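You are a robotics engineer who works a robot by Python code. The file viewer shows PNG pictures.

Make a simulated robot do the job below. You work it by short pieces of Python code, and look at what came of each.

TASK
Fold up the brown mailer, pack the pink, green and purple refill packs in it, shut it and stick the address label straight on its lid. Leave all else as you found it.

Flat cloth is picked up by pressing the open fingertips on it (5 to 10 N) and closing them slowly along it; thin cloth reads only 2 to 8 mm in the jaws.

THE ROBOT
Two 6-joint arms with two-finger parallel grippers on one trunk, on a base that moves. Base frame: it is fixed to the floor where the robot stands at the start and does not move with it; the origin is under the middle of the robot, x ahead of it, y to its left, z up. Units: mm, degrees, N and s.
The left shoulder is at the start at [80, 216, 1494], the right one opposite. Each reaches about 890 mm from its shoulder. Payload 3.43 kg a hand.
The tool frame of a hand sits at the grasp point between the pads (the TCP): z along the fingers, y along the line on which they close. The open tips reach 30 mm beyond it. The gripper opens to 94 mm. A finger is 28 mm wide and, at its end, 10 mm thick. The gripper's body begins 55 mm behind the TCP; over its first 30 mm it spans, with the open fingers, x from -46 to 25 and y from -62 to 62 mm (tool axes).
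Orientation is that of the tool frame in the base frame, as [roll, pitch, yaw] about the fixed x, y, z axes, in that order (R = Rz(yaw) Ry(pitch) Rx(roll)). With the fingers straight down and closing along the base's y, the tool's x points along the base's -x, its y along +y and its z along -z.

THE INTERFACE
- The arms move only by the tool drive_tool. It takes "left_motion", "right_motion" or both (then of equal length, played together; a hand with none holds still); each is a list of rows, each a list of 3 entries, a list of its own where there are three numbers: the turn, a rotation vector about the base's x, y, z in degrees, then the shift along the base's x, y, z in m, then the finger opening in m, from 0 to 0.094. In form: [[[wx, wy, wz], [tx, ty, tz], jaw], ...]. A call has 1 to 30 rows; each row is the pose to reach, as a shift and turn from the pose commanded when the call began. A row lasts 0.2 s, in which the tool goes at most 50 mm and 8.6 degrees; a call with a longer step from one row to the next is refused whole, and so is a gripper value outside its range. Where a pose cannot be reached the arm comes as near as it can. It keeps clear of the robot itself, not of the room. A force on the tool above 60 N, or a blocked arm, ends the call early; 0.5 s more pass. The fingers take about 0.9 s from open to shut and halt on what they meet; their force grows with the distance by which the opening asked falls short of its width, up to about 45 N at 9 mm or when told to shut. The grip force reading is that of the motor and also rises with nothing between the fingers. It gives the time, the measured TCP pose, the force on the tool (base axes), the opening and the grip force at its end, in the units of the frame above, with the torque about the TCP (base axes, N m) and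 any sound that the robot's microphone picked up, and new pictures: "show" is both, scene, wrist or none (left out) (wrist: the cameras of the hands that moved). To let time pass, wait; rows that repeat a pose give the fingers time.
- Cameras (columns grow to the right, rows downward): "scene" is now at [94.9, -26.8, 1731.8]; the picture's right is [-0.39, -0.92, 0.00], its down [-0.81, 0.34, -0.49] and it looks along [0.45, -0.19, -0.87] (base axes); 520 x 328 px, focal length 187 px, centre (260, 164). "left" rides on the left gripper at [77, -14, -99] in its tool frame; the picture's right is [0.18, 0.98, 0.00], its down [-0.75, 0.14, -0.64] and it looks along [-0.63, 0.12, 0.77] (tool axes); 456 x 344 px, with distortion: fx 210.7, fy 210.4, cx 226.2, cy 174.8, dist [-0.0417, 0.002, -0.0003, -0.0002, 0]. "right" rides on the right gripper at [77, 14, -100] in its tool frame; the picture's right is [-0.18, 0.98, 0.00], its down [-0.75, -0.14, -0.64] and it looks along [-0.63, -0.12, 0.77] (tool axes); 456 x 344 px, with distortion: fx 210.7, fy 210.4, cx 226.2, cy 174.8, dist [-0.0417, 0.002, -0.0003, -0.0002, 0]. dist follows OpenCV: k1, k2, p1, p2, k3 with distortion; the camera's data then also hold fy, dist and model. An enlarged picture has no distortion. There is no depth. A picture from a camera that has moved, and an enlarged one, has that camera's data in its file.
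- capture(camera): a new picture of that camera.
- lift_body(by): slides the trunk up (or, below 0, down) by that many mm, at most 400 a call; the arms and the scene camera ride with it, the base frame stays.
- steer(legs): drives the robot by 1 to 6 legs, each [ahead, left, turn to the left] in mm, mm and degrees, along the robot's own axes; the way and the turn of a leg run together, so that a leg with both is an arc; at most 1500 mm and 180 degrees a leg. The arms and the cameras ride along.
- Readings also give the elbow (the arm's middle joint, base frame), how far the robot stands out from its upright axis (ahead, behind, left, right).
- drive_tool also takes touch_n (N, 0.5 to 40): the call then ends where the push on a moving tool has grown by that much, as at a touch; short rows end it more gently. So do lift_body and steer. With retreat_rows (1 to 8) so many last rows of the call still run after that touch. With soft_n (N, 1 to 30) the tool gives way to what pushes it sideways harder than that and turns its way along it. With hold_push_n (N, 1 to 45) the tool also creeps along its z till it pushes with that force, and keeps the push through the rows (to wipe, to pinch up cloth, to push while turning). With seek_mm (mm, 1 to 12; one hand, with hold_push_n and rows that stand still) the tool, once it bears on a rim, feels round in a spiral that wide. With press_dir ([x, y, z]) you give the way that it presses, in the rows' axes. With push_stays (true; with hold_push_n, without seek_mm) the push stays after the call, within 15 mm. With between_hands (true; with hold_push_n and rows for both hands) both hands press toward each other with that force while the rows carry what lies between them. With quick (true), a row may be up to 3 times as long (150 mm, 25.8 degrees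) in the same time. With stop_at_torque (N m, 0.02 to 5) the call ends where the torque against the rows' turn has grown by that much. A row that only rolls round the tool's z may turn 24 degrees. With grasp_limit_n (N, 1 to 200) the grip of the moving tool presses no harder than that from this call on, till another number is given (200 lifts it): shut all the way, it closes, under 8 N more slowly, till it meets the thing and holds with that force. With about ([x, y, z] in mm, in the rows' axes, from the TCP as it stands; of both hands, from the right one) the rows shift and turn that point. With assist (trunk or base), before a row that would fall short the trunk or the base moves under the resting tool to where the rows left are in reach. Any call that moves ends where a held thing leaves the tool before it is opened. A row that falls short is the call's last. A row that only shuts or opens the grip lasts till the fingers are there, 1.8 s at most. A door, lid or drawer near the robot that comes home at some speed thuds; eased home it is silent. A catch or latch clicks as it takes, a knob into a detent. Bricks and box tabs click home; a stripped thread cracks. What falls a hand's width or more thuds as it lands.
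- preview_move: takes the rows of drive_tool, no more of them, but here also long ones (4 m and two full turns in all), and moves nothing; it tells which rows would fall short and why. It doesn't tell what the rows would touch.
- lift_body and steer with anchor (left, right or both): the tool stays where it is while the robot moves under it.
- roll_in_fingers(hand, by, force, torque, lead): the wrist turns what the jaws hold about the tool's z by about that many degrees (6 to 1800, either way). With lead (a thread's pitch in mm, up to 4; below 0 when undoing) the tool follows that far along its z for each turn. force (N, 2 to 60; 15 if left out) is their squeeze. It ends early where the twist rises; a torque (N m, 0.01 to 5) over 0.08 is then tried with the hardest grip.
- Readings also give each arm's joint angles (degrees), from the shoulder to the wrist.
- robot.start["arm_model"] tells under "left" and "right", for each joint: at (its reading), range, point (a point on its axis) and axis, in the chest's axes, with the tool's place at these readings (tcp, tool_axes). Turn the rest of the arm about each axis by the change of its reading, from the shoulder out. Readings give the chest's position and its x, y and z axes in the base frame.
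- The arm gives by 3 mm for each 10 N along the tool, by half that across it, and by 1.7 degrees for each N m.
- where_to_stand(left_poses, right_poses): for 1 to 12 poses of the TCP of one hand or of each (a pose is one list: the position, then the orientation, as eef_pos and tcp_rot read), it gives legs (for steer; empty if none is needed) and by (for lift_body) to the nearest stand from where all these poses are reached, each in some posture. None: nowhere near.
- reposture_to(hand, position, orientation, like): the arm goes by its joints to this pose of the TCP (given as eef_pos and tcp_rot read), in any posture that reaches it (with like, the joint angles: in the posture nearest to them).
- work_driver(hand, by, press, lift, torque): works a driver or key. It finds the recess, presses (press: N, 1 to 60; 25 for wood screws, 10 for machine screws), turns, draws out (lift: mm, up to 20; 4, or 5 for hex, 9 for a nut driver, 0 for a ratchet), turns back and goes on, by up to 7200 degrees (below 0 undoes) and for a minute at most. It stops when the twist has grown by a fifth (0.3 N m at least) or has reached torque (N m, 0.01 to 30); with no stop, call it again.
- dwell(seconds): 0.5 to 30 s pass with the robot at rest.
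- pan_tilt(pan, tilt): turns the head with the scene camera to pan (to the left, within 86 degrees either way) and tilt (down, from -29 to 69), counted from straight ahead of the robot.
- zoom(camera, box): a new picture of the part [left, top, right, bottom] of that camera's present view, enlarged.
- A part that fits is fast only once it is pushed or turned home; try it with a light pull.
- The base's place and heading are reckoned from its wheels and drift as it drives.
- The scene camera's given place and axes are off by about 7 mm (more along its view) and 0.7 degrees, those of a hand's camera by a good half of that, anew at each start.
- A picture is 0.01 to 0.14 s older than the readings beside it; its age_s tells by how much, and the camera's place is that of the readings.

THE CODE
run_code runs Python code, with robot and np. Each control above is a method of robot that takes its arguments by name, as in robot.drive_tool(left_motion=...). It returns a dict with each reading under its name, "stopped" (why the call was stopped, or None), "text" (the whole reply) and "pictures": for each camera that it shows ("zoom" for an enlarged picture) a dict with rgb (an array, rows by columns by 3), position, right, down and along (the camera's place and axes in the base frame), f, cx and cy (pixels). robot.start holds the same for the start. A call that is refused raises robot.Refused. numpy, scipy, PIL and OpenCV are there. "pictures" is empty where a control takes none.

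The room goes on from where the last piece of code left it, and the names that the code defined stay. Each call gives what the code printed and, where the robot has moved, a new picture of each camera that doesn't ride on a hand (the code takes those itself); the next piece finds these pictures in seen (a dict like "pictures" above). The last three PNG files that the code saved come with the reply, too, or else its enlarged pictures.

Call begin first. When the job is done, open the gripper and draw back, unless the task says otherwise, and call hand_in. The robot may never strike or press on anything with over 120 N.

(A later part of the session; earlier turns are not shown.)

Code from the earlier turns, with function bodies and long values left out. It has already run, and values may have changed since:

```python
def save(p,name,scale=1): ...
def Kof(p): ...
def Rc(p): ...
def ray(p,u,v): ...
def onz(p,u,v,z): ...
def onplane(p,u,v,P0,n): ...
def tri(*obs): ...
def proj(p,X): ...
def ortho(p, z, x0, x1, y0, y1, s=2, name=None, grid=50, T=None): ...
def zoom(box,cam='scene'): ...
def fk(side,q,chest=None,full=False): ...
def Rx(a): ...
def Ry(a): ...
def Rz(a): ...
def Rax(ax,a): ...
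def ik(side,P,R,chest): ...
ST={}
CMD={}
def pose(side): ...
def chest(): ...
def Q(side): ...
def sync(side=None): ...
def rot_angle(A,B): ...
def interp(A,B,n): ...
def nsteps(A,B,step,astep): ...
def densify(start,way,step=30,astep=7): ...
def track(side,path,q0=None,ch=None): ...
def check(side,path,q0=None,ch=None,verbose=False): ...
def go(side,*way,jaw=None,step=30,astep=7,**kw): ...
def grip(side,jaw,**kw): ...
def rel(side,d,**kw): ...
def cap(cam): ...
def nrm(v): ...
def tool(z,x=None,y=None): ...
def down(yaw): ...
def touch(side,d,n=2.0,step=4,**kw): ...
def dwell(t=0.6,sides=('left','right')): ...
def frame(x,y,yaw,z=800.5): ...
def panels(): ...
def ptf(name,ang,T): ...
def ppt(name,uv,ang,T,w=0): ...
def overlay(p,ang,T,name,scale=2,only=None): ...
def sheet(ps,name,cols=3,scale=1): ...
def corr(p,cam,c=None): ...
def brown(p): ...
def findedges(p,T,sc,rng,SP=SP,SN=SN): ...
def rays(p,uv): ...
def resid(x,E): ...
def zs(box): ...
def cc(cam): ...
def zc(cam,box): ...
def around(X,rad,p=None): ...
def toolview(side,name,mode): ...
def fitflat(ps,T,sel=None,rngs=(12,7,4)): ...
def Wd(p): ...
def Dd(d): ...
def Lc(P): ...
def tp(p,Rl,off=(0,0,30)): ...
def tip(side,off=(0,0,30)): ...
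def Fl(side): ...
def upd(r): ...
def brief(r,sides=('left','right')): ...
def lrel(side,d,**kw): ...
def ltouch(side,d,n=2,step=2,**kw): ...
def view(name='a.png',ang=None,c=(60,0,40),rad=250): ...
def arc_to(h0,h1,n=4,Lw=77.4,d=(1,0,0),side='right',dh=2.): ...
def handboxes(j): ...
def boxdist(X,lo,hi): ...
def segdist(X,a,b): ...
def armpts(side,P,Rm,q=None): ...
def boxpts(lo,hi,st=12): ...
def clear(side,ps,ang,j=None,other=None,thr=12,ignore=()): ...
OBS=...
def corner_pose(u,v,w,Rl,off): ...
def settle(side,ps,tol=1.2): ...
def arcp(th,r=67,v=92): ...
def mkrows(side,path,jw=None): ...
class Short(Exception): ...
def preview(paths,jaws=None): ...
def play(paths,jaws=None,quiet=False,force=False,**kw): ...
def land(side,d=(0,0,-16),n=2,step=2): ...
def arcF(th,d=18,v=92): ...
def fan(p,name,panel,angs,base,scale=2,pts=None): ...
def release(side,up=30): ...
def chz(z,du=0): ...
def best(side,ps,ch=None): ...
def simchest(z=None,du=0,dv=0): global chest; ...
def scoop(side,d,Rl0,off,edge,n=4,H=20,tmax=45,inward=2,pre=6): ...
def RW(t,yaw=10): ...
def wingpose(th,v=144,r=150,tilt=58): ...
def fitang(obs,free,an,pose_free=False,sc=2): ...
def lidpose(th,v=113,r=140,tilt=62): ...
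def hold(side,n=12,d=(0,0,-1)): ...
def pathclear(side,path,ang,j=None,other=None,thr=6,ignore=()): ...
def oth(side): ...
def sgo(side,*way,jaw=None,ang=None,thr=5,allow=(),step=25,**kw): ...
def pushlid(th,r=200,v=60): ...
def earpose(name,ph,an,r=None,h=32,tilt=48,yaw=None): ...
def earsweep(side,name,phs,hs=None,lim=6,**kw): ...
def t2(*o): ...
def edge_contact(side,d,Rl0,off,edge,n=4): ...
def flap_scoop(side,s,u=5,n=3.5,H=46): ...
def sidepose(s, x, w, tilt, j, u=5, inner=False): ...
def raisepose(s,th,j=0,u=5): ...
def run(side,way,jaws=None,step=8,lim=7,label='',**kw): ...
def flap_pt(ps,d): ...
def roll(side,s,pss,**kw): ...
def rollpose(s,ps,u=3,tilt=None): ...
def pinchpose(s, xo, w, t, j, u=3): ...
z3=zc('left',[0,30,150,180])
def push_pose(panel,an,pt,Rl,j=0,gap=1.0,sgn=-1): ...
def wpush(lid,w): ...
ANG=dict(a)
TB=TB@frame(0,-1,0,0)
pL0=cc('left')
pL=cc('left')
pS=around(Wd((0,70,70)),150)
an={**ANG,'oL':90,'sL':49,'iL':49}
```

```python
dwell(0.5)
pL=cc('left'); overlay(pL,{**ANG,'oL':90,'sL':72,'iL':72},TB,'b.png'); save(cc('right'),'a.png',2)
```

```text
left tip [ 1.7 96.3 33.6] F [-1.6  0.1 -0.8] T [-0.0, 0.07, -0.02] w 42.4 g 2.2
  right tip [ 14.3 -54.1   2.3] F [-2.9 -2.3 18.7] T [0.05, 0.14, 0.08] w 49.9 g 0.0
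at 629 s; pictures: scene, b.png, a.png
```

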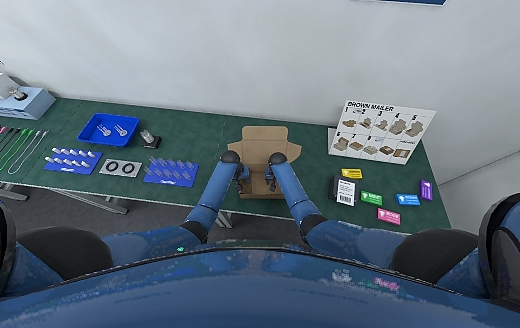

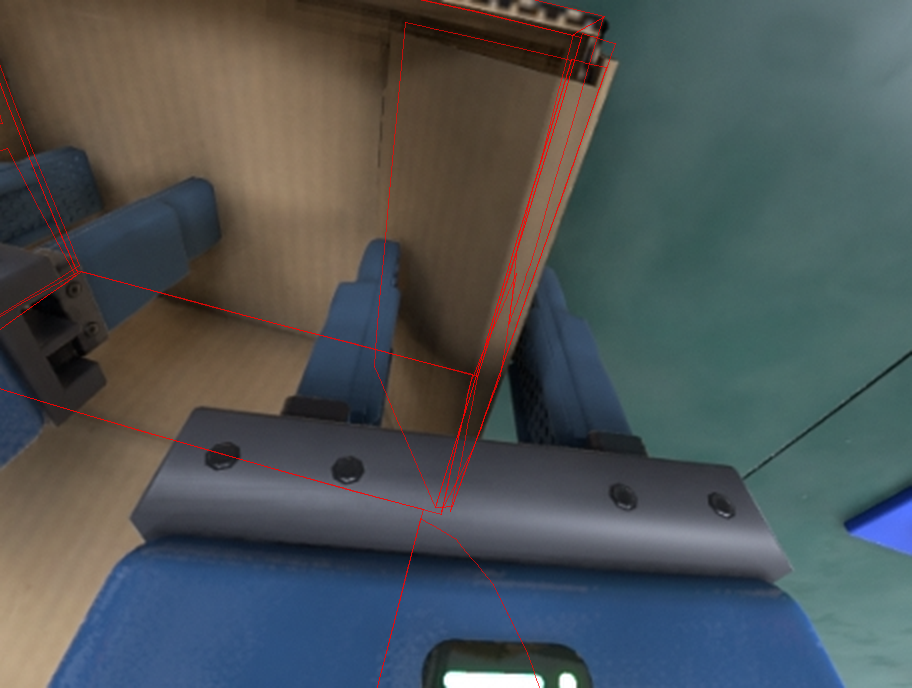

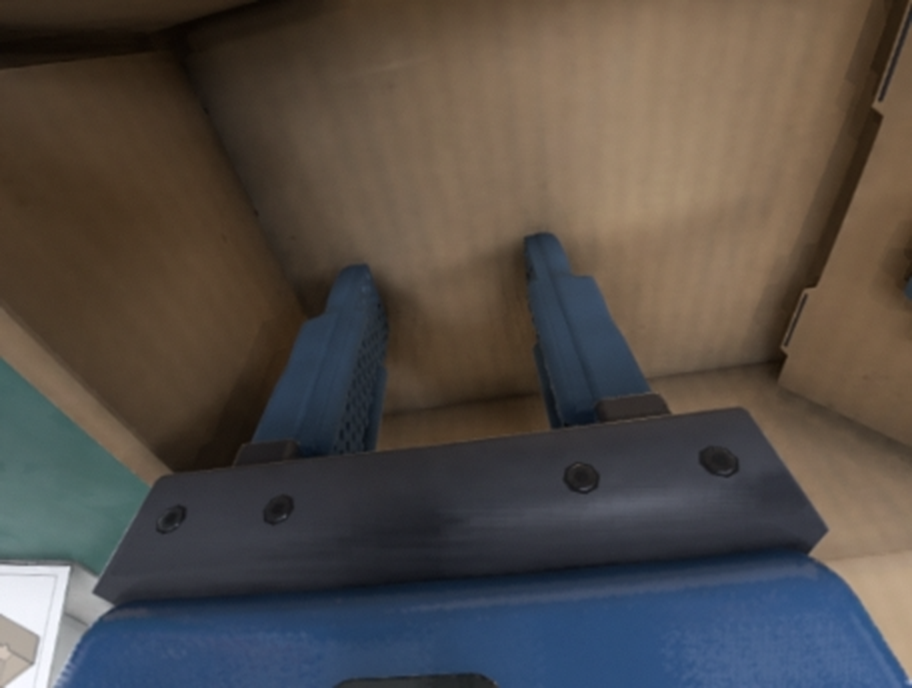

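```python
roll('left',1,[150,156],lim=10)
hold('right',32)
offL=(0,-22,30)
run('left',[sidepose(1,85,21,4,38,3,True),sidepose(1,83,10,-3,44,3,True)],[38,44],label='low',lim=14,step=4); print('    ',tip('left',offL))
for x,w in[(87,10.5),(90,11.3),(93,12.2),(96,13),(99,13.8),(102,14.4)]:
    run('left',[sidepose(1,x,w,-3,44,3,True)],label=str(x),lim=22,step=1.5); print('    ',tip('left',offL))
pL=cc('left'); overlay(pL,{**ANG,'oL':90,'sL':86,'iL':86},TB,'b.png'); z3=zc('right',[306,0,456,150]); save(z3,'a.png',2)
```

```text
left tip [  4.7 100.   27.3] F [ 0.8 -1.3  1.5] T [-0.05, 0.0, -0.01] w 33.1 g 0.9
  STOPPED: stopped in row 3 (left hand): the held thing left the tool; the commanded pose is now the measured one
Traceback (most recent call last):
  File "code92", line 2, in <module>
    roll('left',1,[150,156],lim=10)
    ~~~~^^^^^^^^^^^^^^^^^^^^^^^^^^^
  File "code71", line 11, in roll
    w=[rollpose(s,p) for p in pss]; run(side,[a for a,b in w],[b for a,b in w],label=str(pss[-1]),step=6,**kw)
                                    ~~~^^^^^^^^^^^^^^^^^^^^^^^^^^^^^^^^^^^^^^^^^^^^^^^^^^^^^^^^^^^^^^^^^^^^^^^
  File "code70", line 13, in run
    r=play({side:path},{side:js},quiet=True,**kw)
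  File "code28", line 39, in play
    if r['stopped'] and 'touch_n' not in kw and 'stop_at_torque' not in kw: raise Short('stopped')
                                                                            ^^^^^^^^^^^^^^^^^^^^^^
Short: stopped
at 630 s; pictures: scene
```

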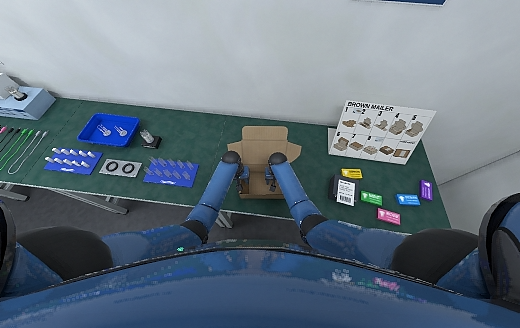

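```python
print(tip('left',(0,-16.5,30)))
hold('right',32)
offL=(0,-22,30)
run('left',[sidepose(1,85,21,4,38,3,True),sidepose(1,83,10,-3,44,3,True)],[38,44],label='low',lim=14,step=4); print('    ',tip('left',offL))
for x,w in[(87,10.5),(90,11.3),(93,12.2),(96,13),(99,13.8),(102,14.4)]:
    run('left',[sidepose(1,x,w,-3,44,3,True)],label=str(x),lim=22,step=1.5); print('    ',tip('left',offL))
pL=cc('left'); overlay(pL,{**ANG,'oL':90,'sL':86,'iL':86},TB,'b.png'); z3=zc('right',[306,0,456,150]); save(z3,'a.png',2)
```

```text
[ 4.7 83.7 29.8]
  right tip [ 14.3 -54.1   2.3] F [-3.9 -4.8 30.9] T [0.05, 0.29, 0.07] w 49.9 g 0.1
low  left tip [  2.5 107.1  10.8] F [ 0.  -1.   0.8] T [-0.07, 0.02, 0.06] w 44.2 g 0.2
     [ 2.5 85.1  9.8]
87  left tip [  2.2 107.4  11.6] F [-0.4 -4.3  0.1] T [-0.15, -0.01, 0.01] w 45.1 g 1.6
     [ 2.2 85.4 10.5]
90  left tip [  2.6 109.7  11.2] F [-2.2 -9.7 -2.6] T [-0.22, 0.04, -0.06] w 45.6 g 4.8
     [ 2.6 87.7 10.2]
93  left tip [  3.4 112.9  12.5] F [ 0.3 -8.4 -2.7] T [-0.21, 0.01, 0.02] w 45.6 g 4.3
     [ 3.4 90.9 11.5]
96  left tip [  2.6 114.8  12.7] F [  0.1 -10.3  -1.4] T [-0.31, -0.03, 0.04] w 45.4 g 5.6
     [ 2.6 92.8 11.7]
99  left tip [  3.  119.3  13.3] F [ 0.9 -9.7 -3.5] T [-0.23, -0.03, 0.03] w 45.5 g 5.1
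     [ 3.  97.3 12.4]
102  left tip [  3.4 120.8  13.3] F [  0.7 -10.   -3.3] T [-0.23, -0.05, 0.04] w 45.5 g 5.1
     [ 3.4 98.8 12.3]
at 643 s; pictures: scene, b.png, a.png
```

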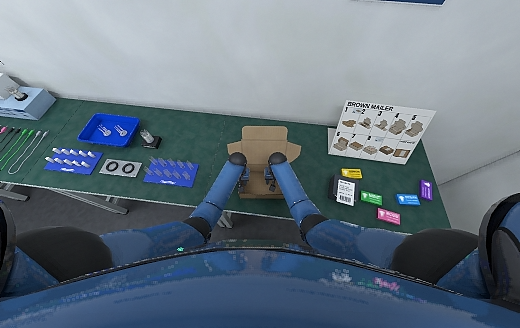

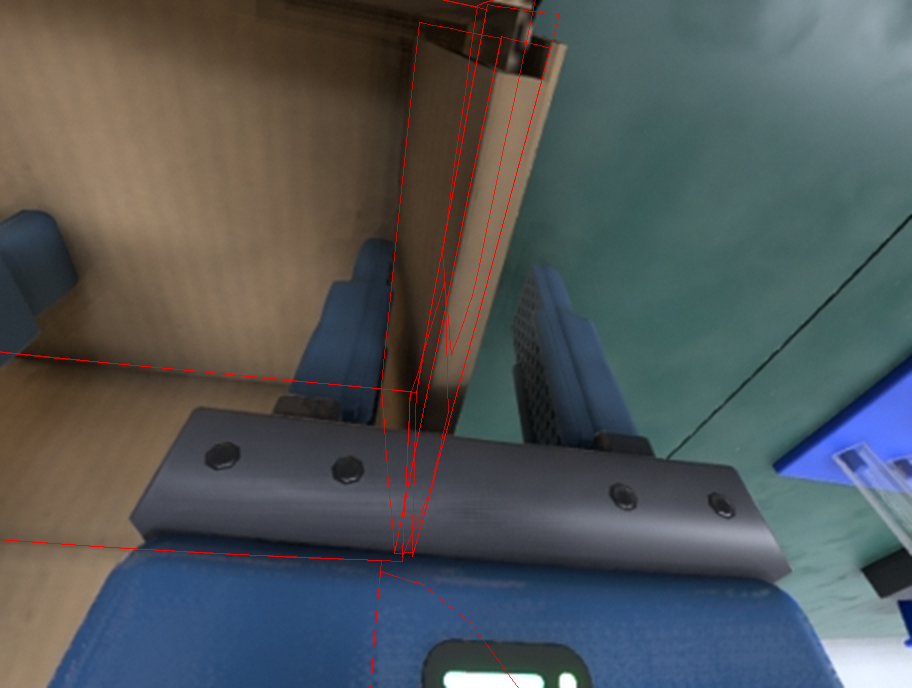

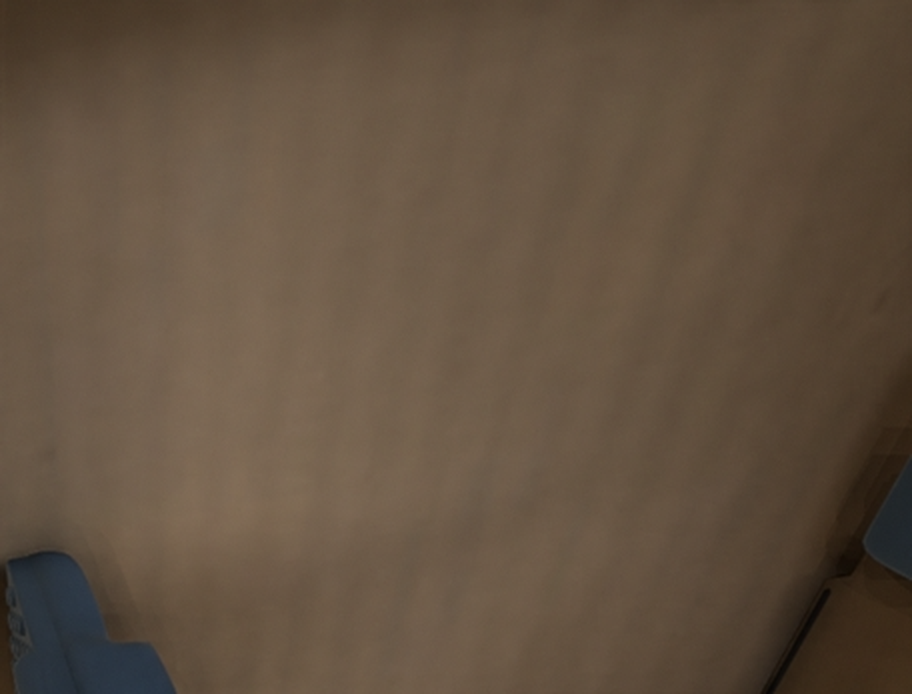

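```python
for x,w in[(105,14.8),(108,15),(111,15),(113.5,15)]:
    run('left',[sidepose(1,x,w,-3,44,3,True)],label=str(x),lim=22,step=1.5); print('    ',tip('left',offL))
    if tip('left',offL)[1]>108.8: break
pL=cc('left'); overlay(pL,{**ANG,'oL':90,'sL':90,'iL':90},TB,'b.png'); z3=zc('right',[356,60,456,180]); save(z3,'a.png',2); dwell(0.5)
```

```text
105  left tip [  2.7 124.3  14.9] F [ 0.8 -9.1 -4.8] T [-0.19, -0.06, 0.01] w 45.5 g 4.7
     [  2.7 102.3  13.9]
  ! left off by 4.3 mm 0.4 deg
108  left tip [  3.4 127.7  15.1] F [ 0.6 -9.8 -4.2] T [-0.22, -0.03, 0.01] w 45.5 g 5.0
     [  3.5 105.7  14.1]
111  left tip [  2.5 129.8  14.5] F [  0.9 -12.1  -4. ] T [-0.05, 0.0, 0.05] w 46.0 g 6.1
     [  2.5 107.8  13.4]
  ! left off by 4.4 mm 0.1 deg
113.5  left tip [  3.7 131.6  14.4] F [  2.6 -14.6  -5.2] T [0.07, -0.01, 0.07] w 46.3 g 7.1
     [  3.8 109.7  13.2]
  left tip [  3.7 131.7  14.4] F [  2.8 -14.4  -5. ] T [0.09, 0.04, 0.06] w 46.3 g 7.1
  right tip [ 15.  -52.8   2.4] F [-5.2  0.2 31.7] T [0.0, 0.27, 0.04] w 50.3 g 0.2
at 649 s; pictures: scene, b.png, a.png
```

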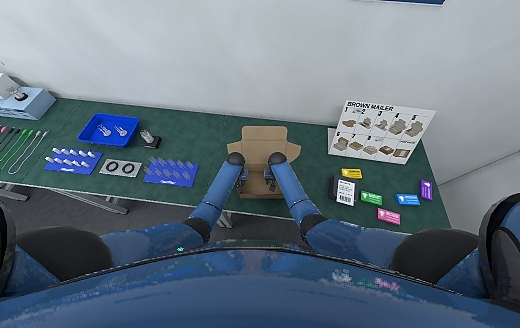

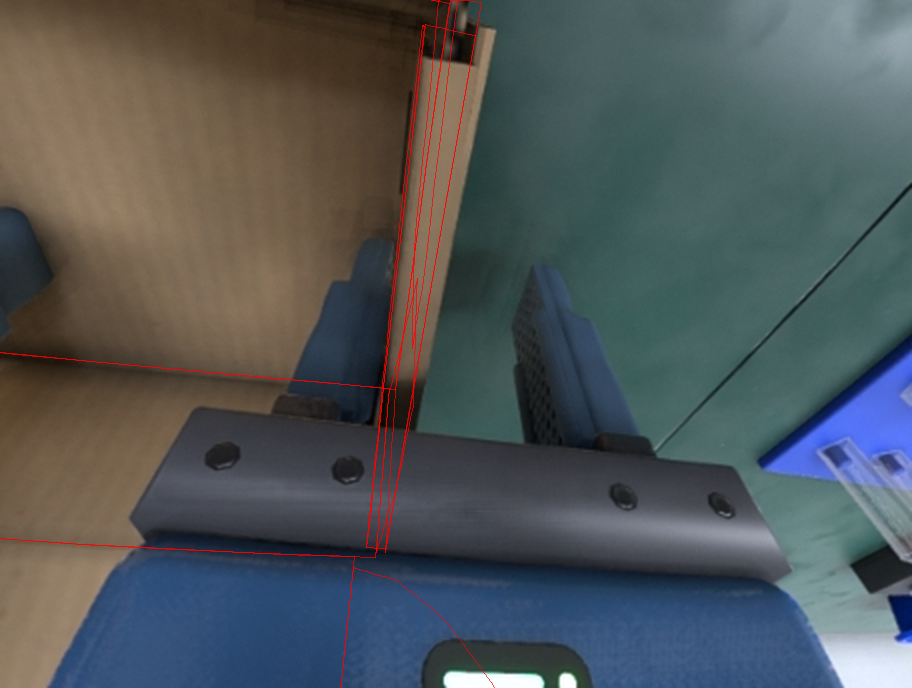

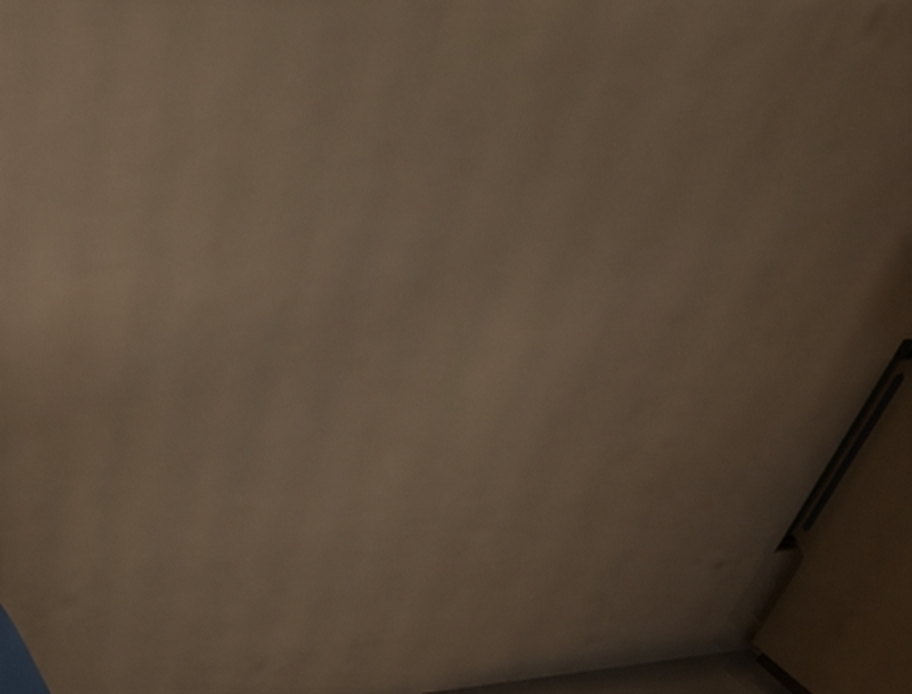

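```python
for x,w in[(112.5,12),(112,9.5),(111.5,7.5)]:
    run('left',[sidepose(1,x,w,-3,44,3,True)],label=str(x),lim=22,step=1.); print('    ',tip('left',offL))
run('left',[sidepose(1,107,10,-3,44,3,True),sidepose(1,95,13,0,44,3,True)],label='off',lim=24,step=3.)
pL=cc('left'); overlay(pL,{**ANG,'oL':90,'sL':90,'iL':90},TB,'b.png'); z3=zc('right',[356,60,456,180]); save(z3,'a.png',2)
```

```text
112.5  left tip [  2.8 130.1  14. ] F [ -1.7 -12.7   2.5] T [-0.09, -0.01, -0.01] w 45.8 g 6.5
     [  2.8 108.1  13. ]
  >> heard: click, click
112  left tip [  4.  130.7  12.7] F [-1.8 -9.4  5.2] T [-0.13, 0.04, 0.01] w 45.5 g 4.8
     [  4.  108.7  11.7]
  ! left off by 4.2 mm 0.3 deg
111.5  left tip [  3.4 130.4  11.3] F [-0.1 -9.   6. ] T [-0.18, 0.0, 0.03] w 45.5 g 4.1
     [  3.4 108.4  10.3]
off  left tip [  3.3 117.6  12.4] F [0.2 0.1 0.6] T [0.02, -0.01, 0.0] w 44.4 g 0.1
at 656 s; pictures: scene, b.png, a.png
```

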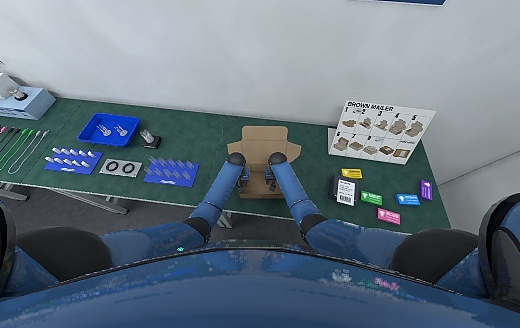

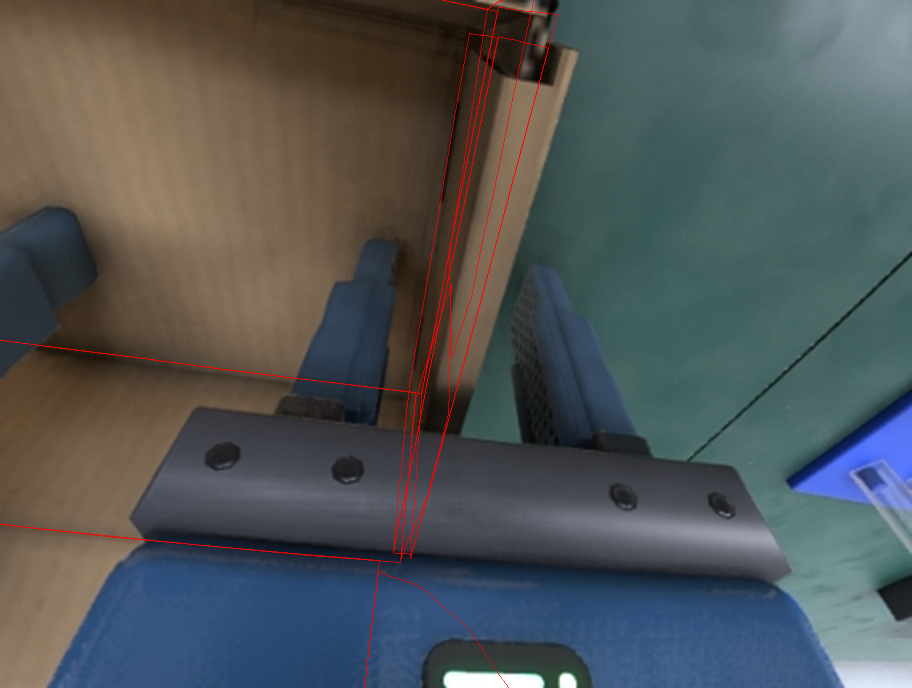

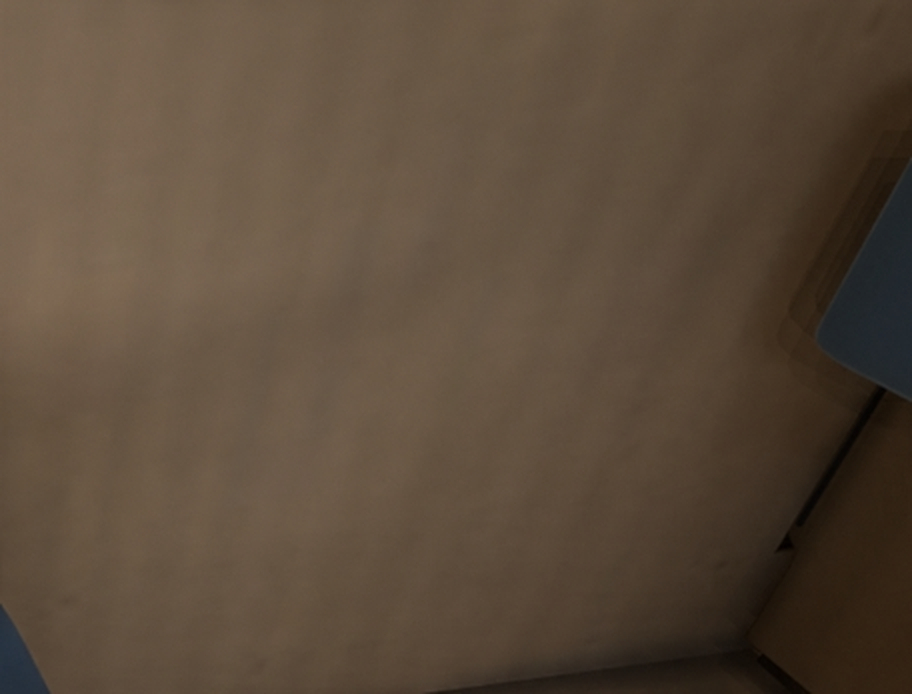

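```python
ANG.update(oL=89,sL=90,iL=90,eBL=90,eFL=90)
sync('left')
go('left',tp((3,114,15),down(0)),tp((3,114,105),down(0)),step=12,quiet=True)
go('left',tp((3,113,92),down(0)),jaw=0,step=6,quiet=True); settle('left',tp((3,113,90),down(0)))
land('left',(0,0,-16)); play({'left':[CMD['left']]*6},hold_push_n=15,press_dir=[0,0,-1])
release('left',25); release('right',35)
go('right',tp((5,-55,120),down(0)),tp((-10,-200,150),Ry(-10)@down(30)),quiet=True)
go('left',tp((-10,200,150),Ry(-10)@down(-30)),quiet=True); dwell(0.5,[])
pS=around(Wd((40,0,60)),190); pL=cc('left'); pR=cc('right'); overlay(pS,ANG,TB,'a.png'); overlay(pL,ANG,TB,'b.png')
pK=around([740,-660,810],200); save(pK,'c.png',2)
```

```text
left tip [  4.5 113.4  81.5] F [0.6 0.1 0. ] T [-0.01, 0.0, -0.02] w 0.0 g 32.1
  STOPPED: stopped in row 6 (left hand): the force on the tool changed by as much as was asked; the commanded pose now li
  left tip [  5.2 113.3  81.1] F [-1.5  0.1 13.1] T [-0.06, 0.1, 0.01] w 0.0 g 31.9
  left tip [  4.1 111.7  99.6] F [ 0.   0.2 -0.3] T [-0.03, 0.04, -0.03] w 0.0 g 31.8
  right tip [ 13.8 -54.9  23.5] F [ 0.1  0.1 -0.5] T [-0.01, 0.01, -0.02] w 50.4 g 0.1
at 671 s; pictures: scene, a.png, b.png, c.png
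```

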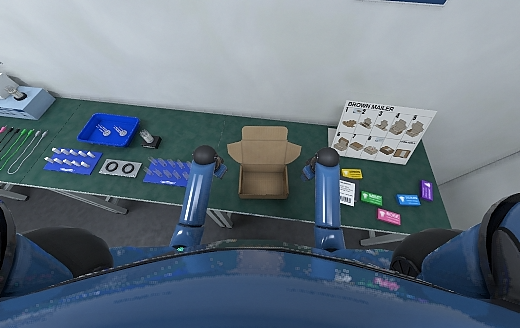

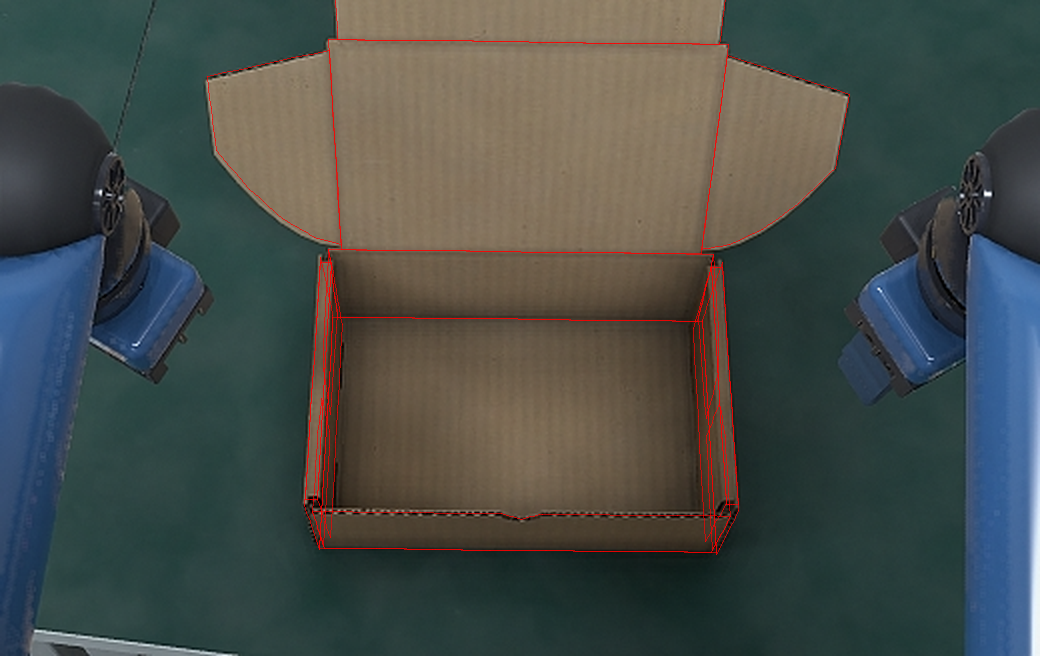

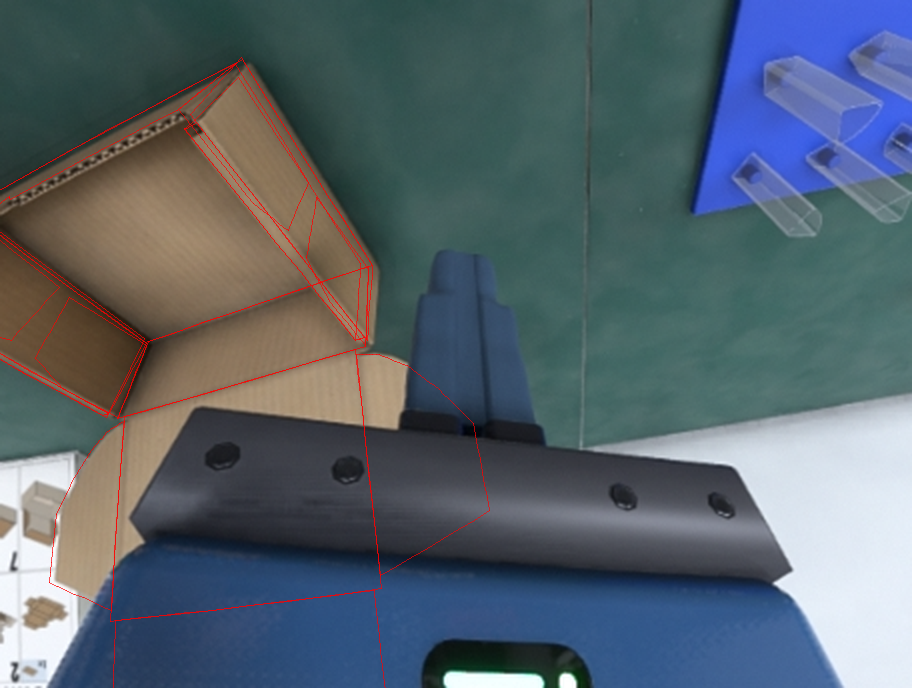

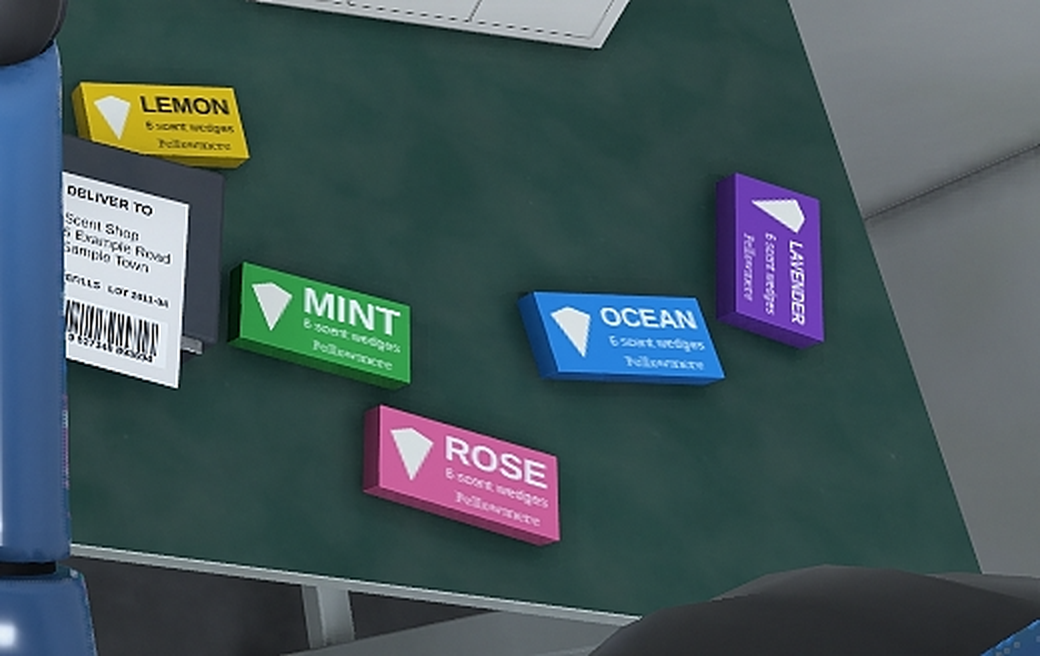

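```python
def oz(p,uv,z): return onz(p,(uv[0]+.5)/2-.5,(uv[1]+.5)/2-.5,z)
for top,bot in[((244,263),(232,273)),((380,405),(364,411)),((735,173),(717,183)),((823,340),(806,349)),((559,539),(541,545))]:
    B=oz(pK,bot,800); hs=np.arange(5,40,.5); e=[np.linalg.norm((oz(pK,top,800+h)-B)[:2]) for h in hs]; print(hs[int(np.argmin(e))],min(e))
def rect(p,cs,z):
    X=np.array([oz(p,c,z) for c in cs])[:,:2]; c=X.mean(0); a=(X[1]-X[0]+X[2]-X[3])/2; b=(X[3]-X[0]+X[2]-X[1])/2
    print('c',c,'len',round(np.linalg.norm(a),1),'wid',round(np.linalg.norm(b),1),'dir',round(np.degrees(np.arctan2(a[1],a[0])),1)); return c,np.degrees(np.arctan2(a[1],a[0]))
PK={'green':rect(pK,[(244,263),(410,305),(411,382),(240,337)],820),'pink':rect(pK,[(380,405),(556,455),(559,539),(379,485)],820),'purple':rect(pK,[(735,173),(733,313),(823,340),(820,197)],820),
 'blue':rect(pK,[(533,292),(695,296),(724,378),(556,372)],820)}
save(corr(cap('scene'),'scene'),'a.png',2)
r=robot.pan_tilt(pan=-55,tilt=60); pW=corr(r['pictures']['scene'],'scene'); save(pW,'b.png',2); upd(robot.pan_tilt(pan=-10,tilt=62))
```

```text
16.5 0.799277876265695
16.0 0.6261953225741839
15.5 0.4617653322613281
14.0 1.503864194091268
16.0 0.577122620681726
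c [ 711.1 -538.5] len 98.4 wid 49.1 dir -91.8
c [ 638.9 -615.6] len 98.3 wid 48.9 dir -93.4
c [ 824.2 -813. ] len 100.2 wid 50.4 dir 171.2
c [ 747.3 -715.4] len 99.2 wid 50.2 dir -77.7
at 674 s; pictures: scene, a.png, b.png
```

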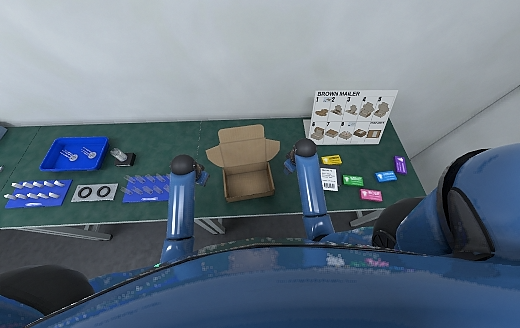

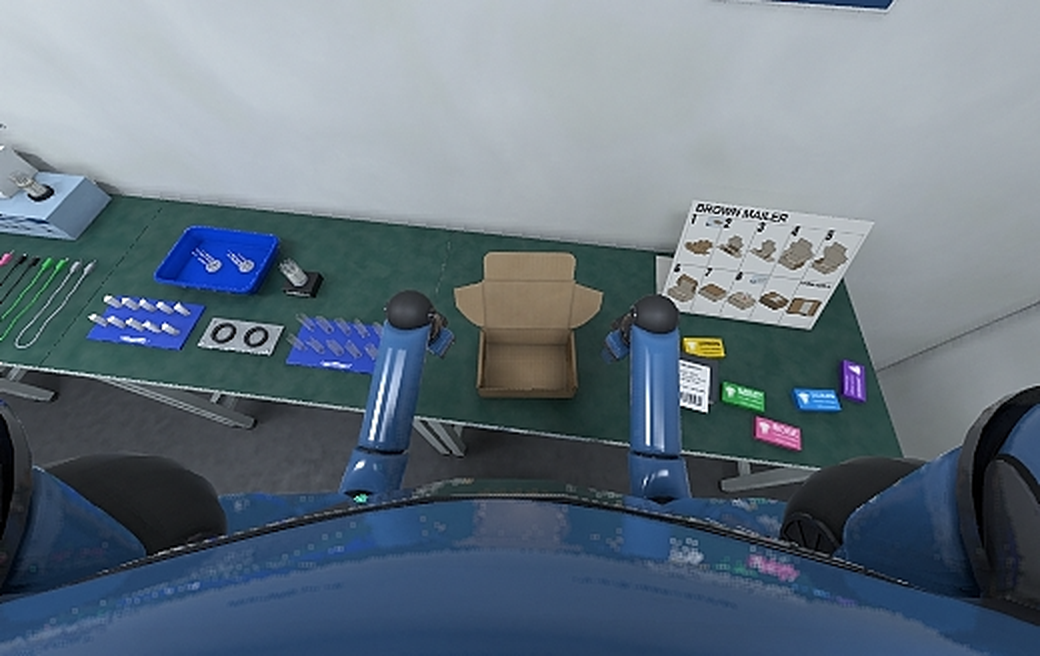

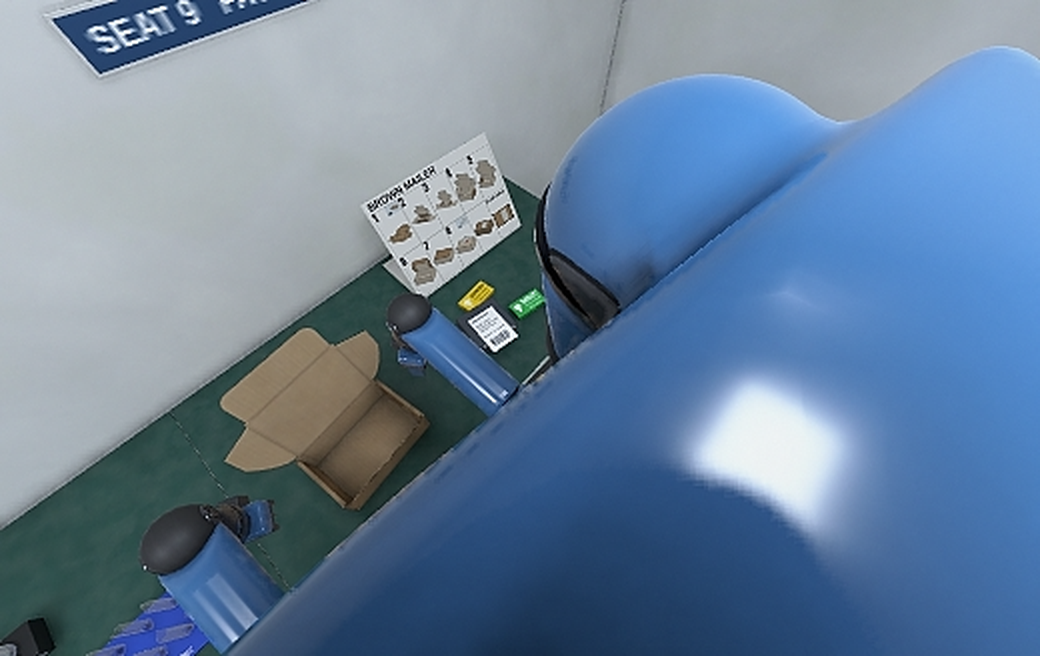

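```python
OBS['lemon']=boxpts([800,-495,800],[870,-385,817],8)
def bp(p,Rb,off=(0,0,30)): return (np.array(p,float)-Rb@np.array(off,float),Rb)
sgo('left',tp((-70,400,160),Ry(-25)@down(0)),quiet=True)
sgo('right',tp((-20,-200,150),Ry(-20)@down(0)),quiet=True)
r=upd(robot.steer(legs=[[-16,-150,0],[0,0,-7]])); sync(); brief(r)
r=upd(robot.lift_body(by=-70,anchor='both')); brief(r); sync(); print(ST['robot x, y, heading'],chest()[0])
upd(robot.pan_tilt(pan=0,tilt=60))
pS=around(Wd((40,0,60)),190); overlay(pS,ANG,TB,'a.png')
for yaw in(86.6,-93.4): print(yaw,best('right',bp((640,-617,803),down(yaw))),best('right',bp((640,-617,900),down(yaw))))
for yaw in(13.5,-166.5): print(yaw,best('right',tp((18,32,4),down(yaw-13.5))),best('right',tp((18,32,100),down(yaw-13.5))))
```

```text
left tip [-45.8 204.6 160.2] F [-0.3 -0.7  0.1] T [0.01, -0.0, 0.0] w 0.0 g 32.1
  right tip [ -64.1 -396.6  149.8] F [-0.4  0.1  0.1] T [0.04, 0.01, 0.03] w 50.4 g 0.0
  left tip [-45.  206.7 159.8] F [0.1 0.4 0.5] T [-0.01, 0.01, 0.01] w 0.0 g 31.7
  right tip [ -63.1 -396.3  150.7] F [-1.  -0.4 -0.7] T [0.02, -0.01, 0.01] w 50.4 g 0.0
[224.0, -227.6, 7.5] [ 222.7 -229.  1416.1]
86.6 (21, [38, 1, 0, 93, 0, -94, -117]) (4, [38, 2, 0, 109, 0, -111, -117])
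-93.4 (21, [38, 1, 0, 93, 0, -94, 63]) (4, [38, 2, 0, 109, 0, -111, 63])
13.5 None (22, [-47, 38, 0, 55, 0, -93, 41])
-166.5 None (22, [-47, 38, 0, 55, 0, -93, -139])
at 683 s; pictures: scene, a.png
```

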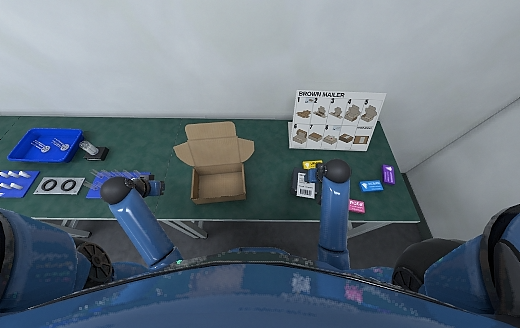

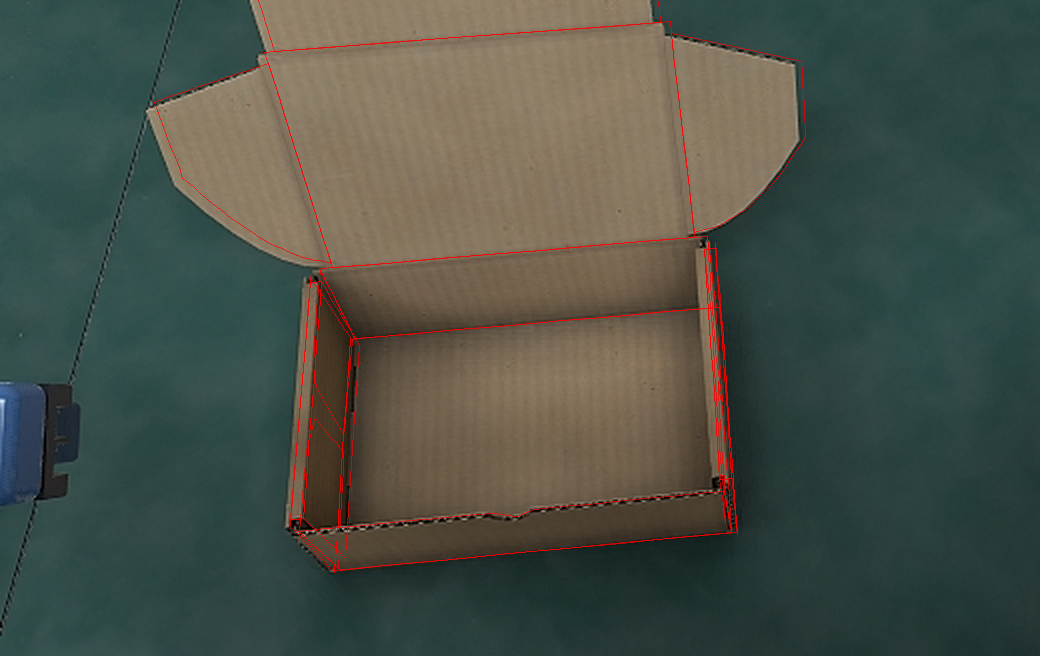

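```python
a,TB=fitang([(pS,(259,54),'lid',(296.8,104.5)),(pS,(662,22),'lid',(296.8,-104.5)),(pS,(146,110),'wL',(266,172.6)),(pS,(796,63),'wR',(266,-172.6)),(pS,(331,572),'base',(-75,116)),(pS,(511,519),'F',(-141,0)),(pS,(304,279),'oL',(75,193)),(pS,(286,527),'oL',(-75,193))],['lid','F'],ANG,True); ANG=a
RK=down(-93.4)
go('right',bp((640,-520,930),Ry(-14)@down(-50)),bp((640,-612,885),Ry(-6)@RK),jaw=75,quiet=True)
r=upd(robot.lift_body(by=-35,anchor='both')); sync(); dwell(0.5,[])
pR=cc('right'); save(pR,'b.png',2); ortho(pR,816,560,780,-720,-470,4,'a.png',grid=20)
```

```text
{'F': 85.9, 'B': 85.0, 'lid': -15.0, 'wL': -7.4, 'eBR': 90.0, 'eFR': 90.0, 'oR': 89.0, 'sR': 90.0, 'iR': 90.0, 'eBL': 90.0, 'eFL': 90.0, 'oL': 89.0, 'sL': 90.0, 'iL': 90.0} d [0.4 2.6 0.4] res [3, 2, 4, 1, 3, 2, 1, 0]
at 688 s; pictures: scene, b.png, a.png
```

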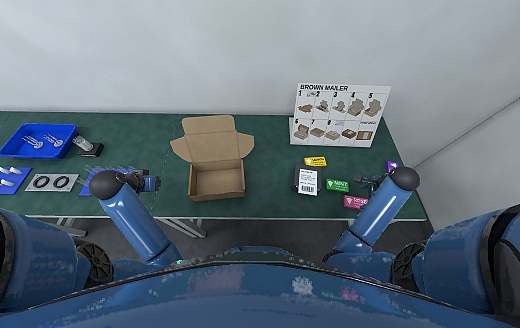

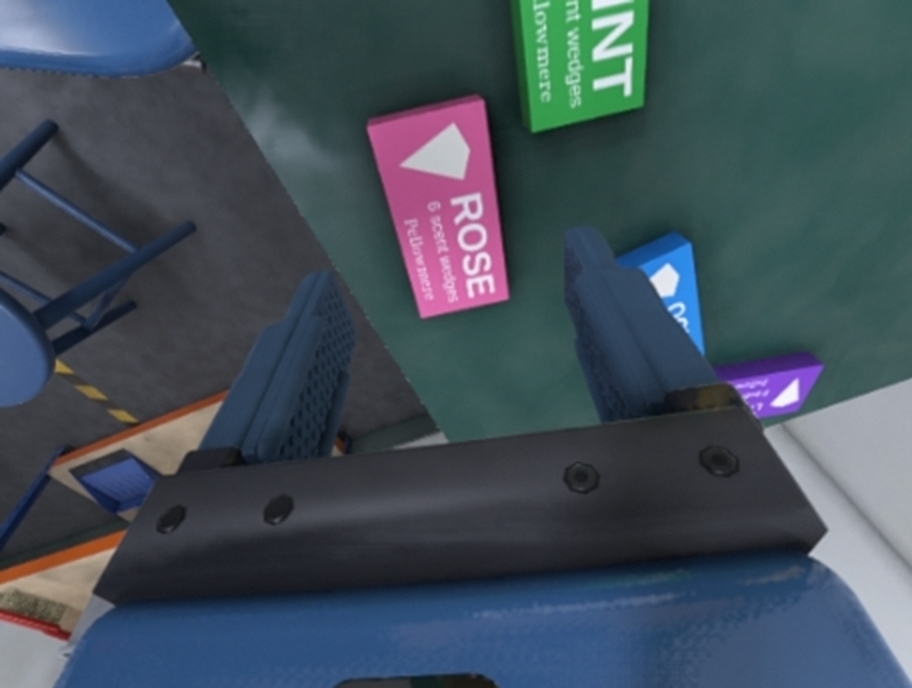

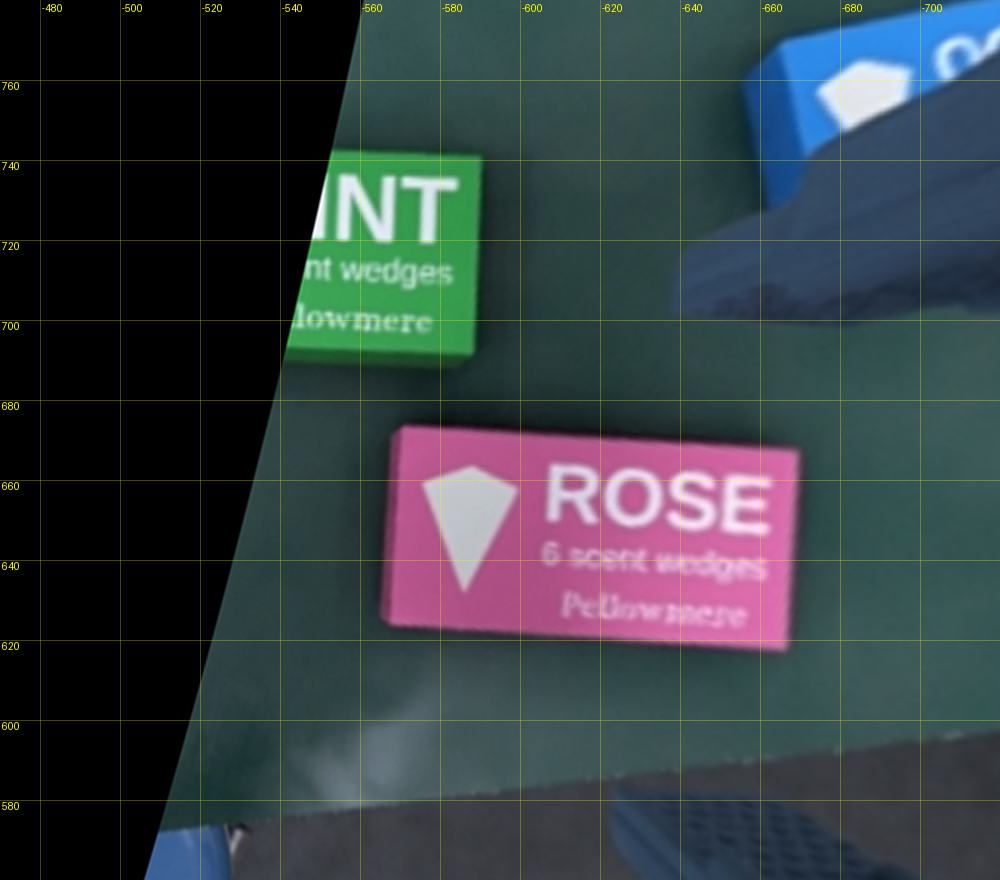

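```python
def pick(c,yaw,side='right',j=70):
    Rb=down(yaw)
    go(side,bp((*c,840),Rb),jaw=j,quiet=True); settle(side,bp((*c,830),Rb))
    r=go(side,bp((*c,803.5),Rb),step=5,touch_n=4)
    if r['stopped']: raise Short('touch')
    r=play({side:[CMD[side]]*3},{side:0},grasp_limit_n=14)
    r=rel(side,(0,0,25),step=8); dwell(0.5,[side])
pick((645.5,-618.7),-93.6)
save(cc('right'),'b.png',2)
def placepose(u,v,w,yaw=0,tilt=0): return tp((u,v,w),Ry(-tilt)@down(yaw))
way=[bp((650,-600,905),Ry(-15)@down(-85)),bp((640,-420,925),Ry(-25)@down(-45)),bp((620,-200,925),Ry(-20)@down(0)),placepose(5,20,112,0,8),placepose(15,33,100)]
print(check('right',densify(CMD['right'],way)),preview({'right':densify(CMD['right'],way)}),pathclear('right',densify(CMD['right'],way),ANG,50,oth('right'),12))
print(best('right',placepose(15,33,5)))
```

```text
right tip [-156.6 -599.8    1.8] F [-0.3  0.5  0. ] T [0.0, 0.01, 0.03] w 70.7 g 0.2
  right tip [-156.5 -599.8    1.3] F [ 0.1 -0.1  0.1] T [0.0, 0.01, -0.01] w 48.7 g 11.5
  right tip [-156.  -599.9   27. ] F [-0.5  0.8 -0.2] T [-0.01, 0.0, 0.0] w 48.7 g 11.8
  right tip [-155.9 -600.    26.9] F [ 0.1 -0.4  0.2] T [0.02, -0.05, -0.02] w 48.7 g 12.5
(np.float64(7.230976702756436), np.float64(7.940368444659214)) every row is in reach {}
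(27, [-47, 41, 0, 39, 0, -80, 41])
at 697 s; pictures: scene, b.png
```

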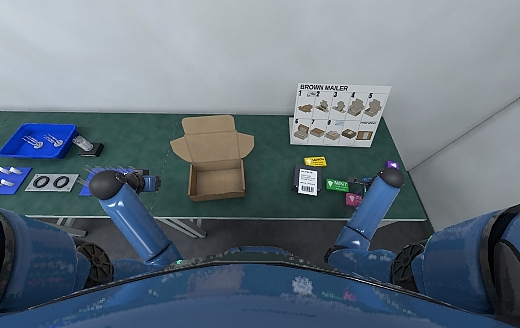

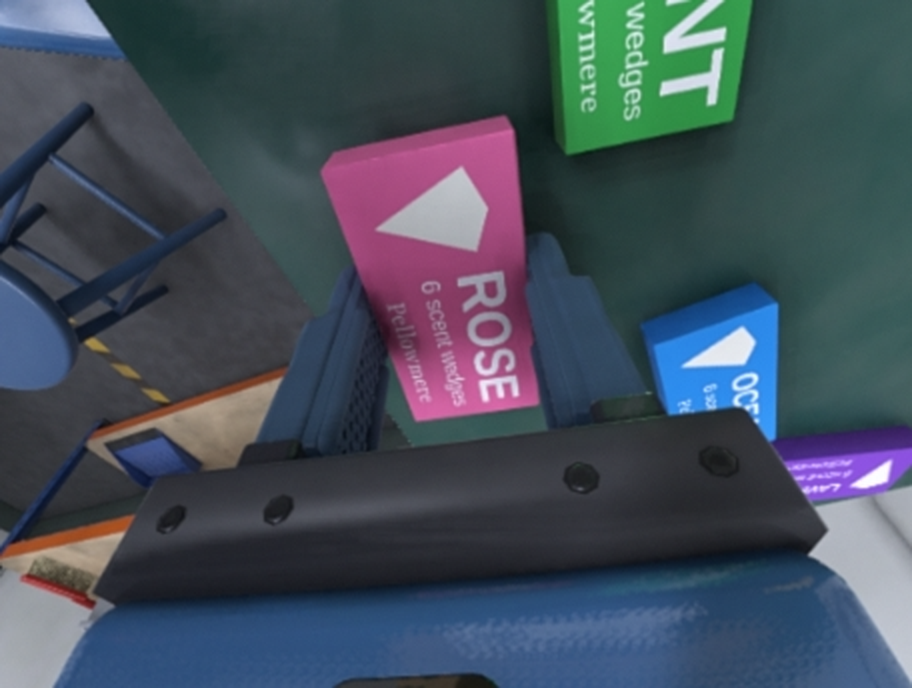

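```python
go('right',*way,step=30); settle('right',placepose(15,33,95))
pR=cc('right'); overlay(pR,ANG,TB,'c.png')
def putdown(u,v,w,yaw=0,jopen=56):
    r=go('right',placepose(u,v,w+12,yaw),step=8,touch_n=3)
    if r['stopped']: raise Short('early touch')
    land('right',(0,0,-20),n=2,step=1.5)
    grip('right',jopen); dwell(0.5,[]); sync('right')
    lrel('right',(0,0,30),step=8,quiet=True); go('right',placepose(u-5,v,105,yaw),quiet=True)
putdown(15,33,4)
overlay(cc('right'),ANG,TB,'b.png')
```

```text
right tip [16.  33.5 98.6] F [ 0.1 -0.2  0. ] T [0.02, -0.01, 0.02] w 48.7 g 11.7
  right tip [14.  32.7 16.8] F [ 0.1 -0.8 -0.8] T [-0.02, 0.01, 0.03] w 48.7 g 12.0
  right tip [13.6 34.   3. ] F [-0.3 -0.7  1.5] T [-0.01, -0.06, -0.01] w 48.7 g 11.6
  STOPPED: stopped in row 10 (right hand): the force on the tool changed by as much as was asked; the commanded pose now 
  right tip [13.2 33.1  3.8] F [ 0.3 -0.2  0.8] T [0.01, -0.01, 0.0] w 55.8 g 0.1
at 714 s; pictures: scene, c.png, b.png
```

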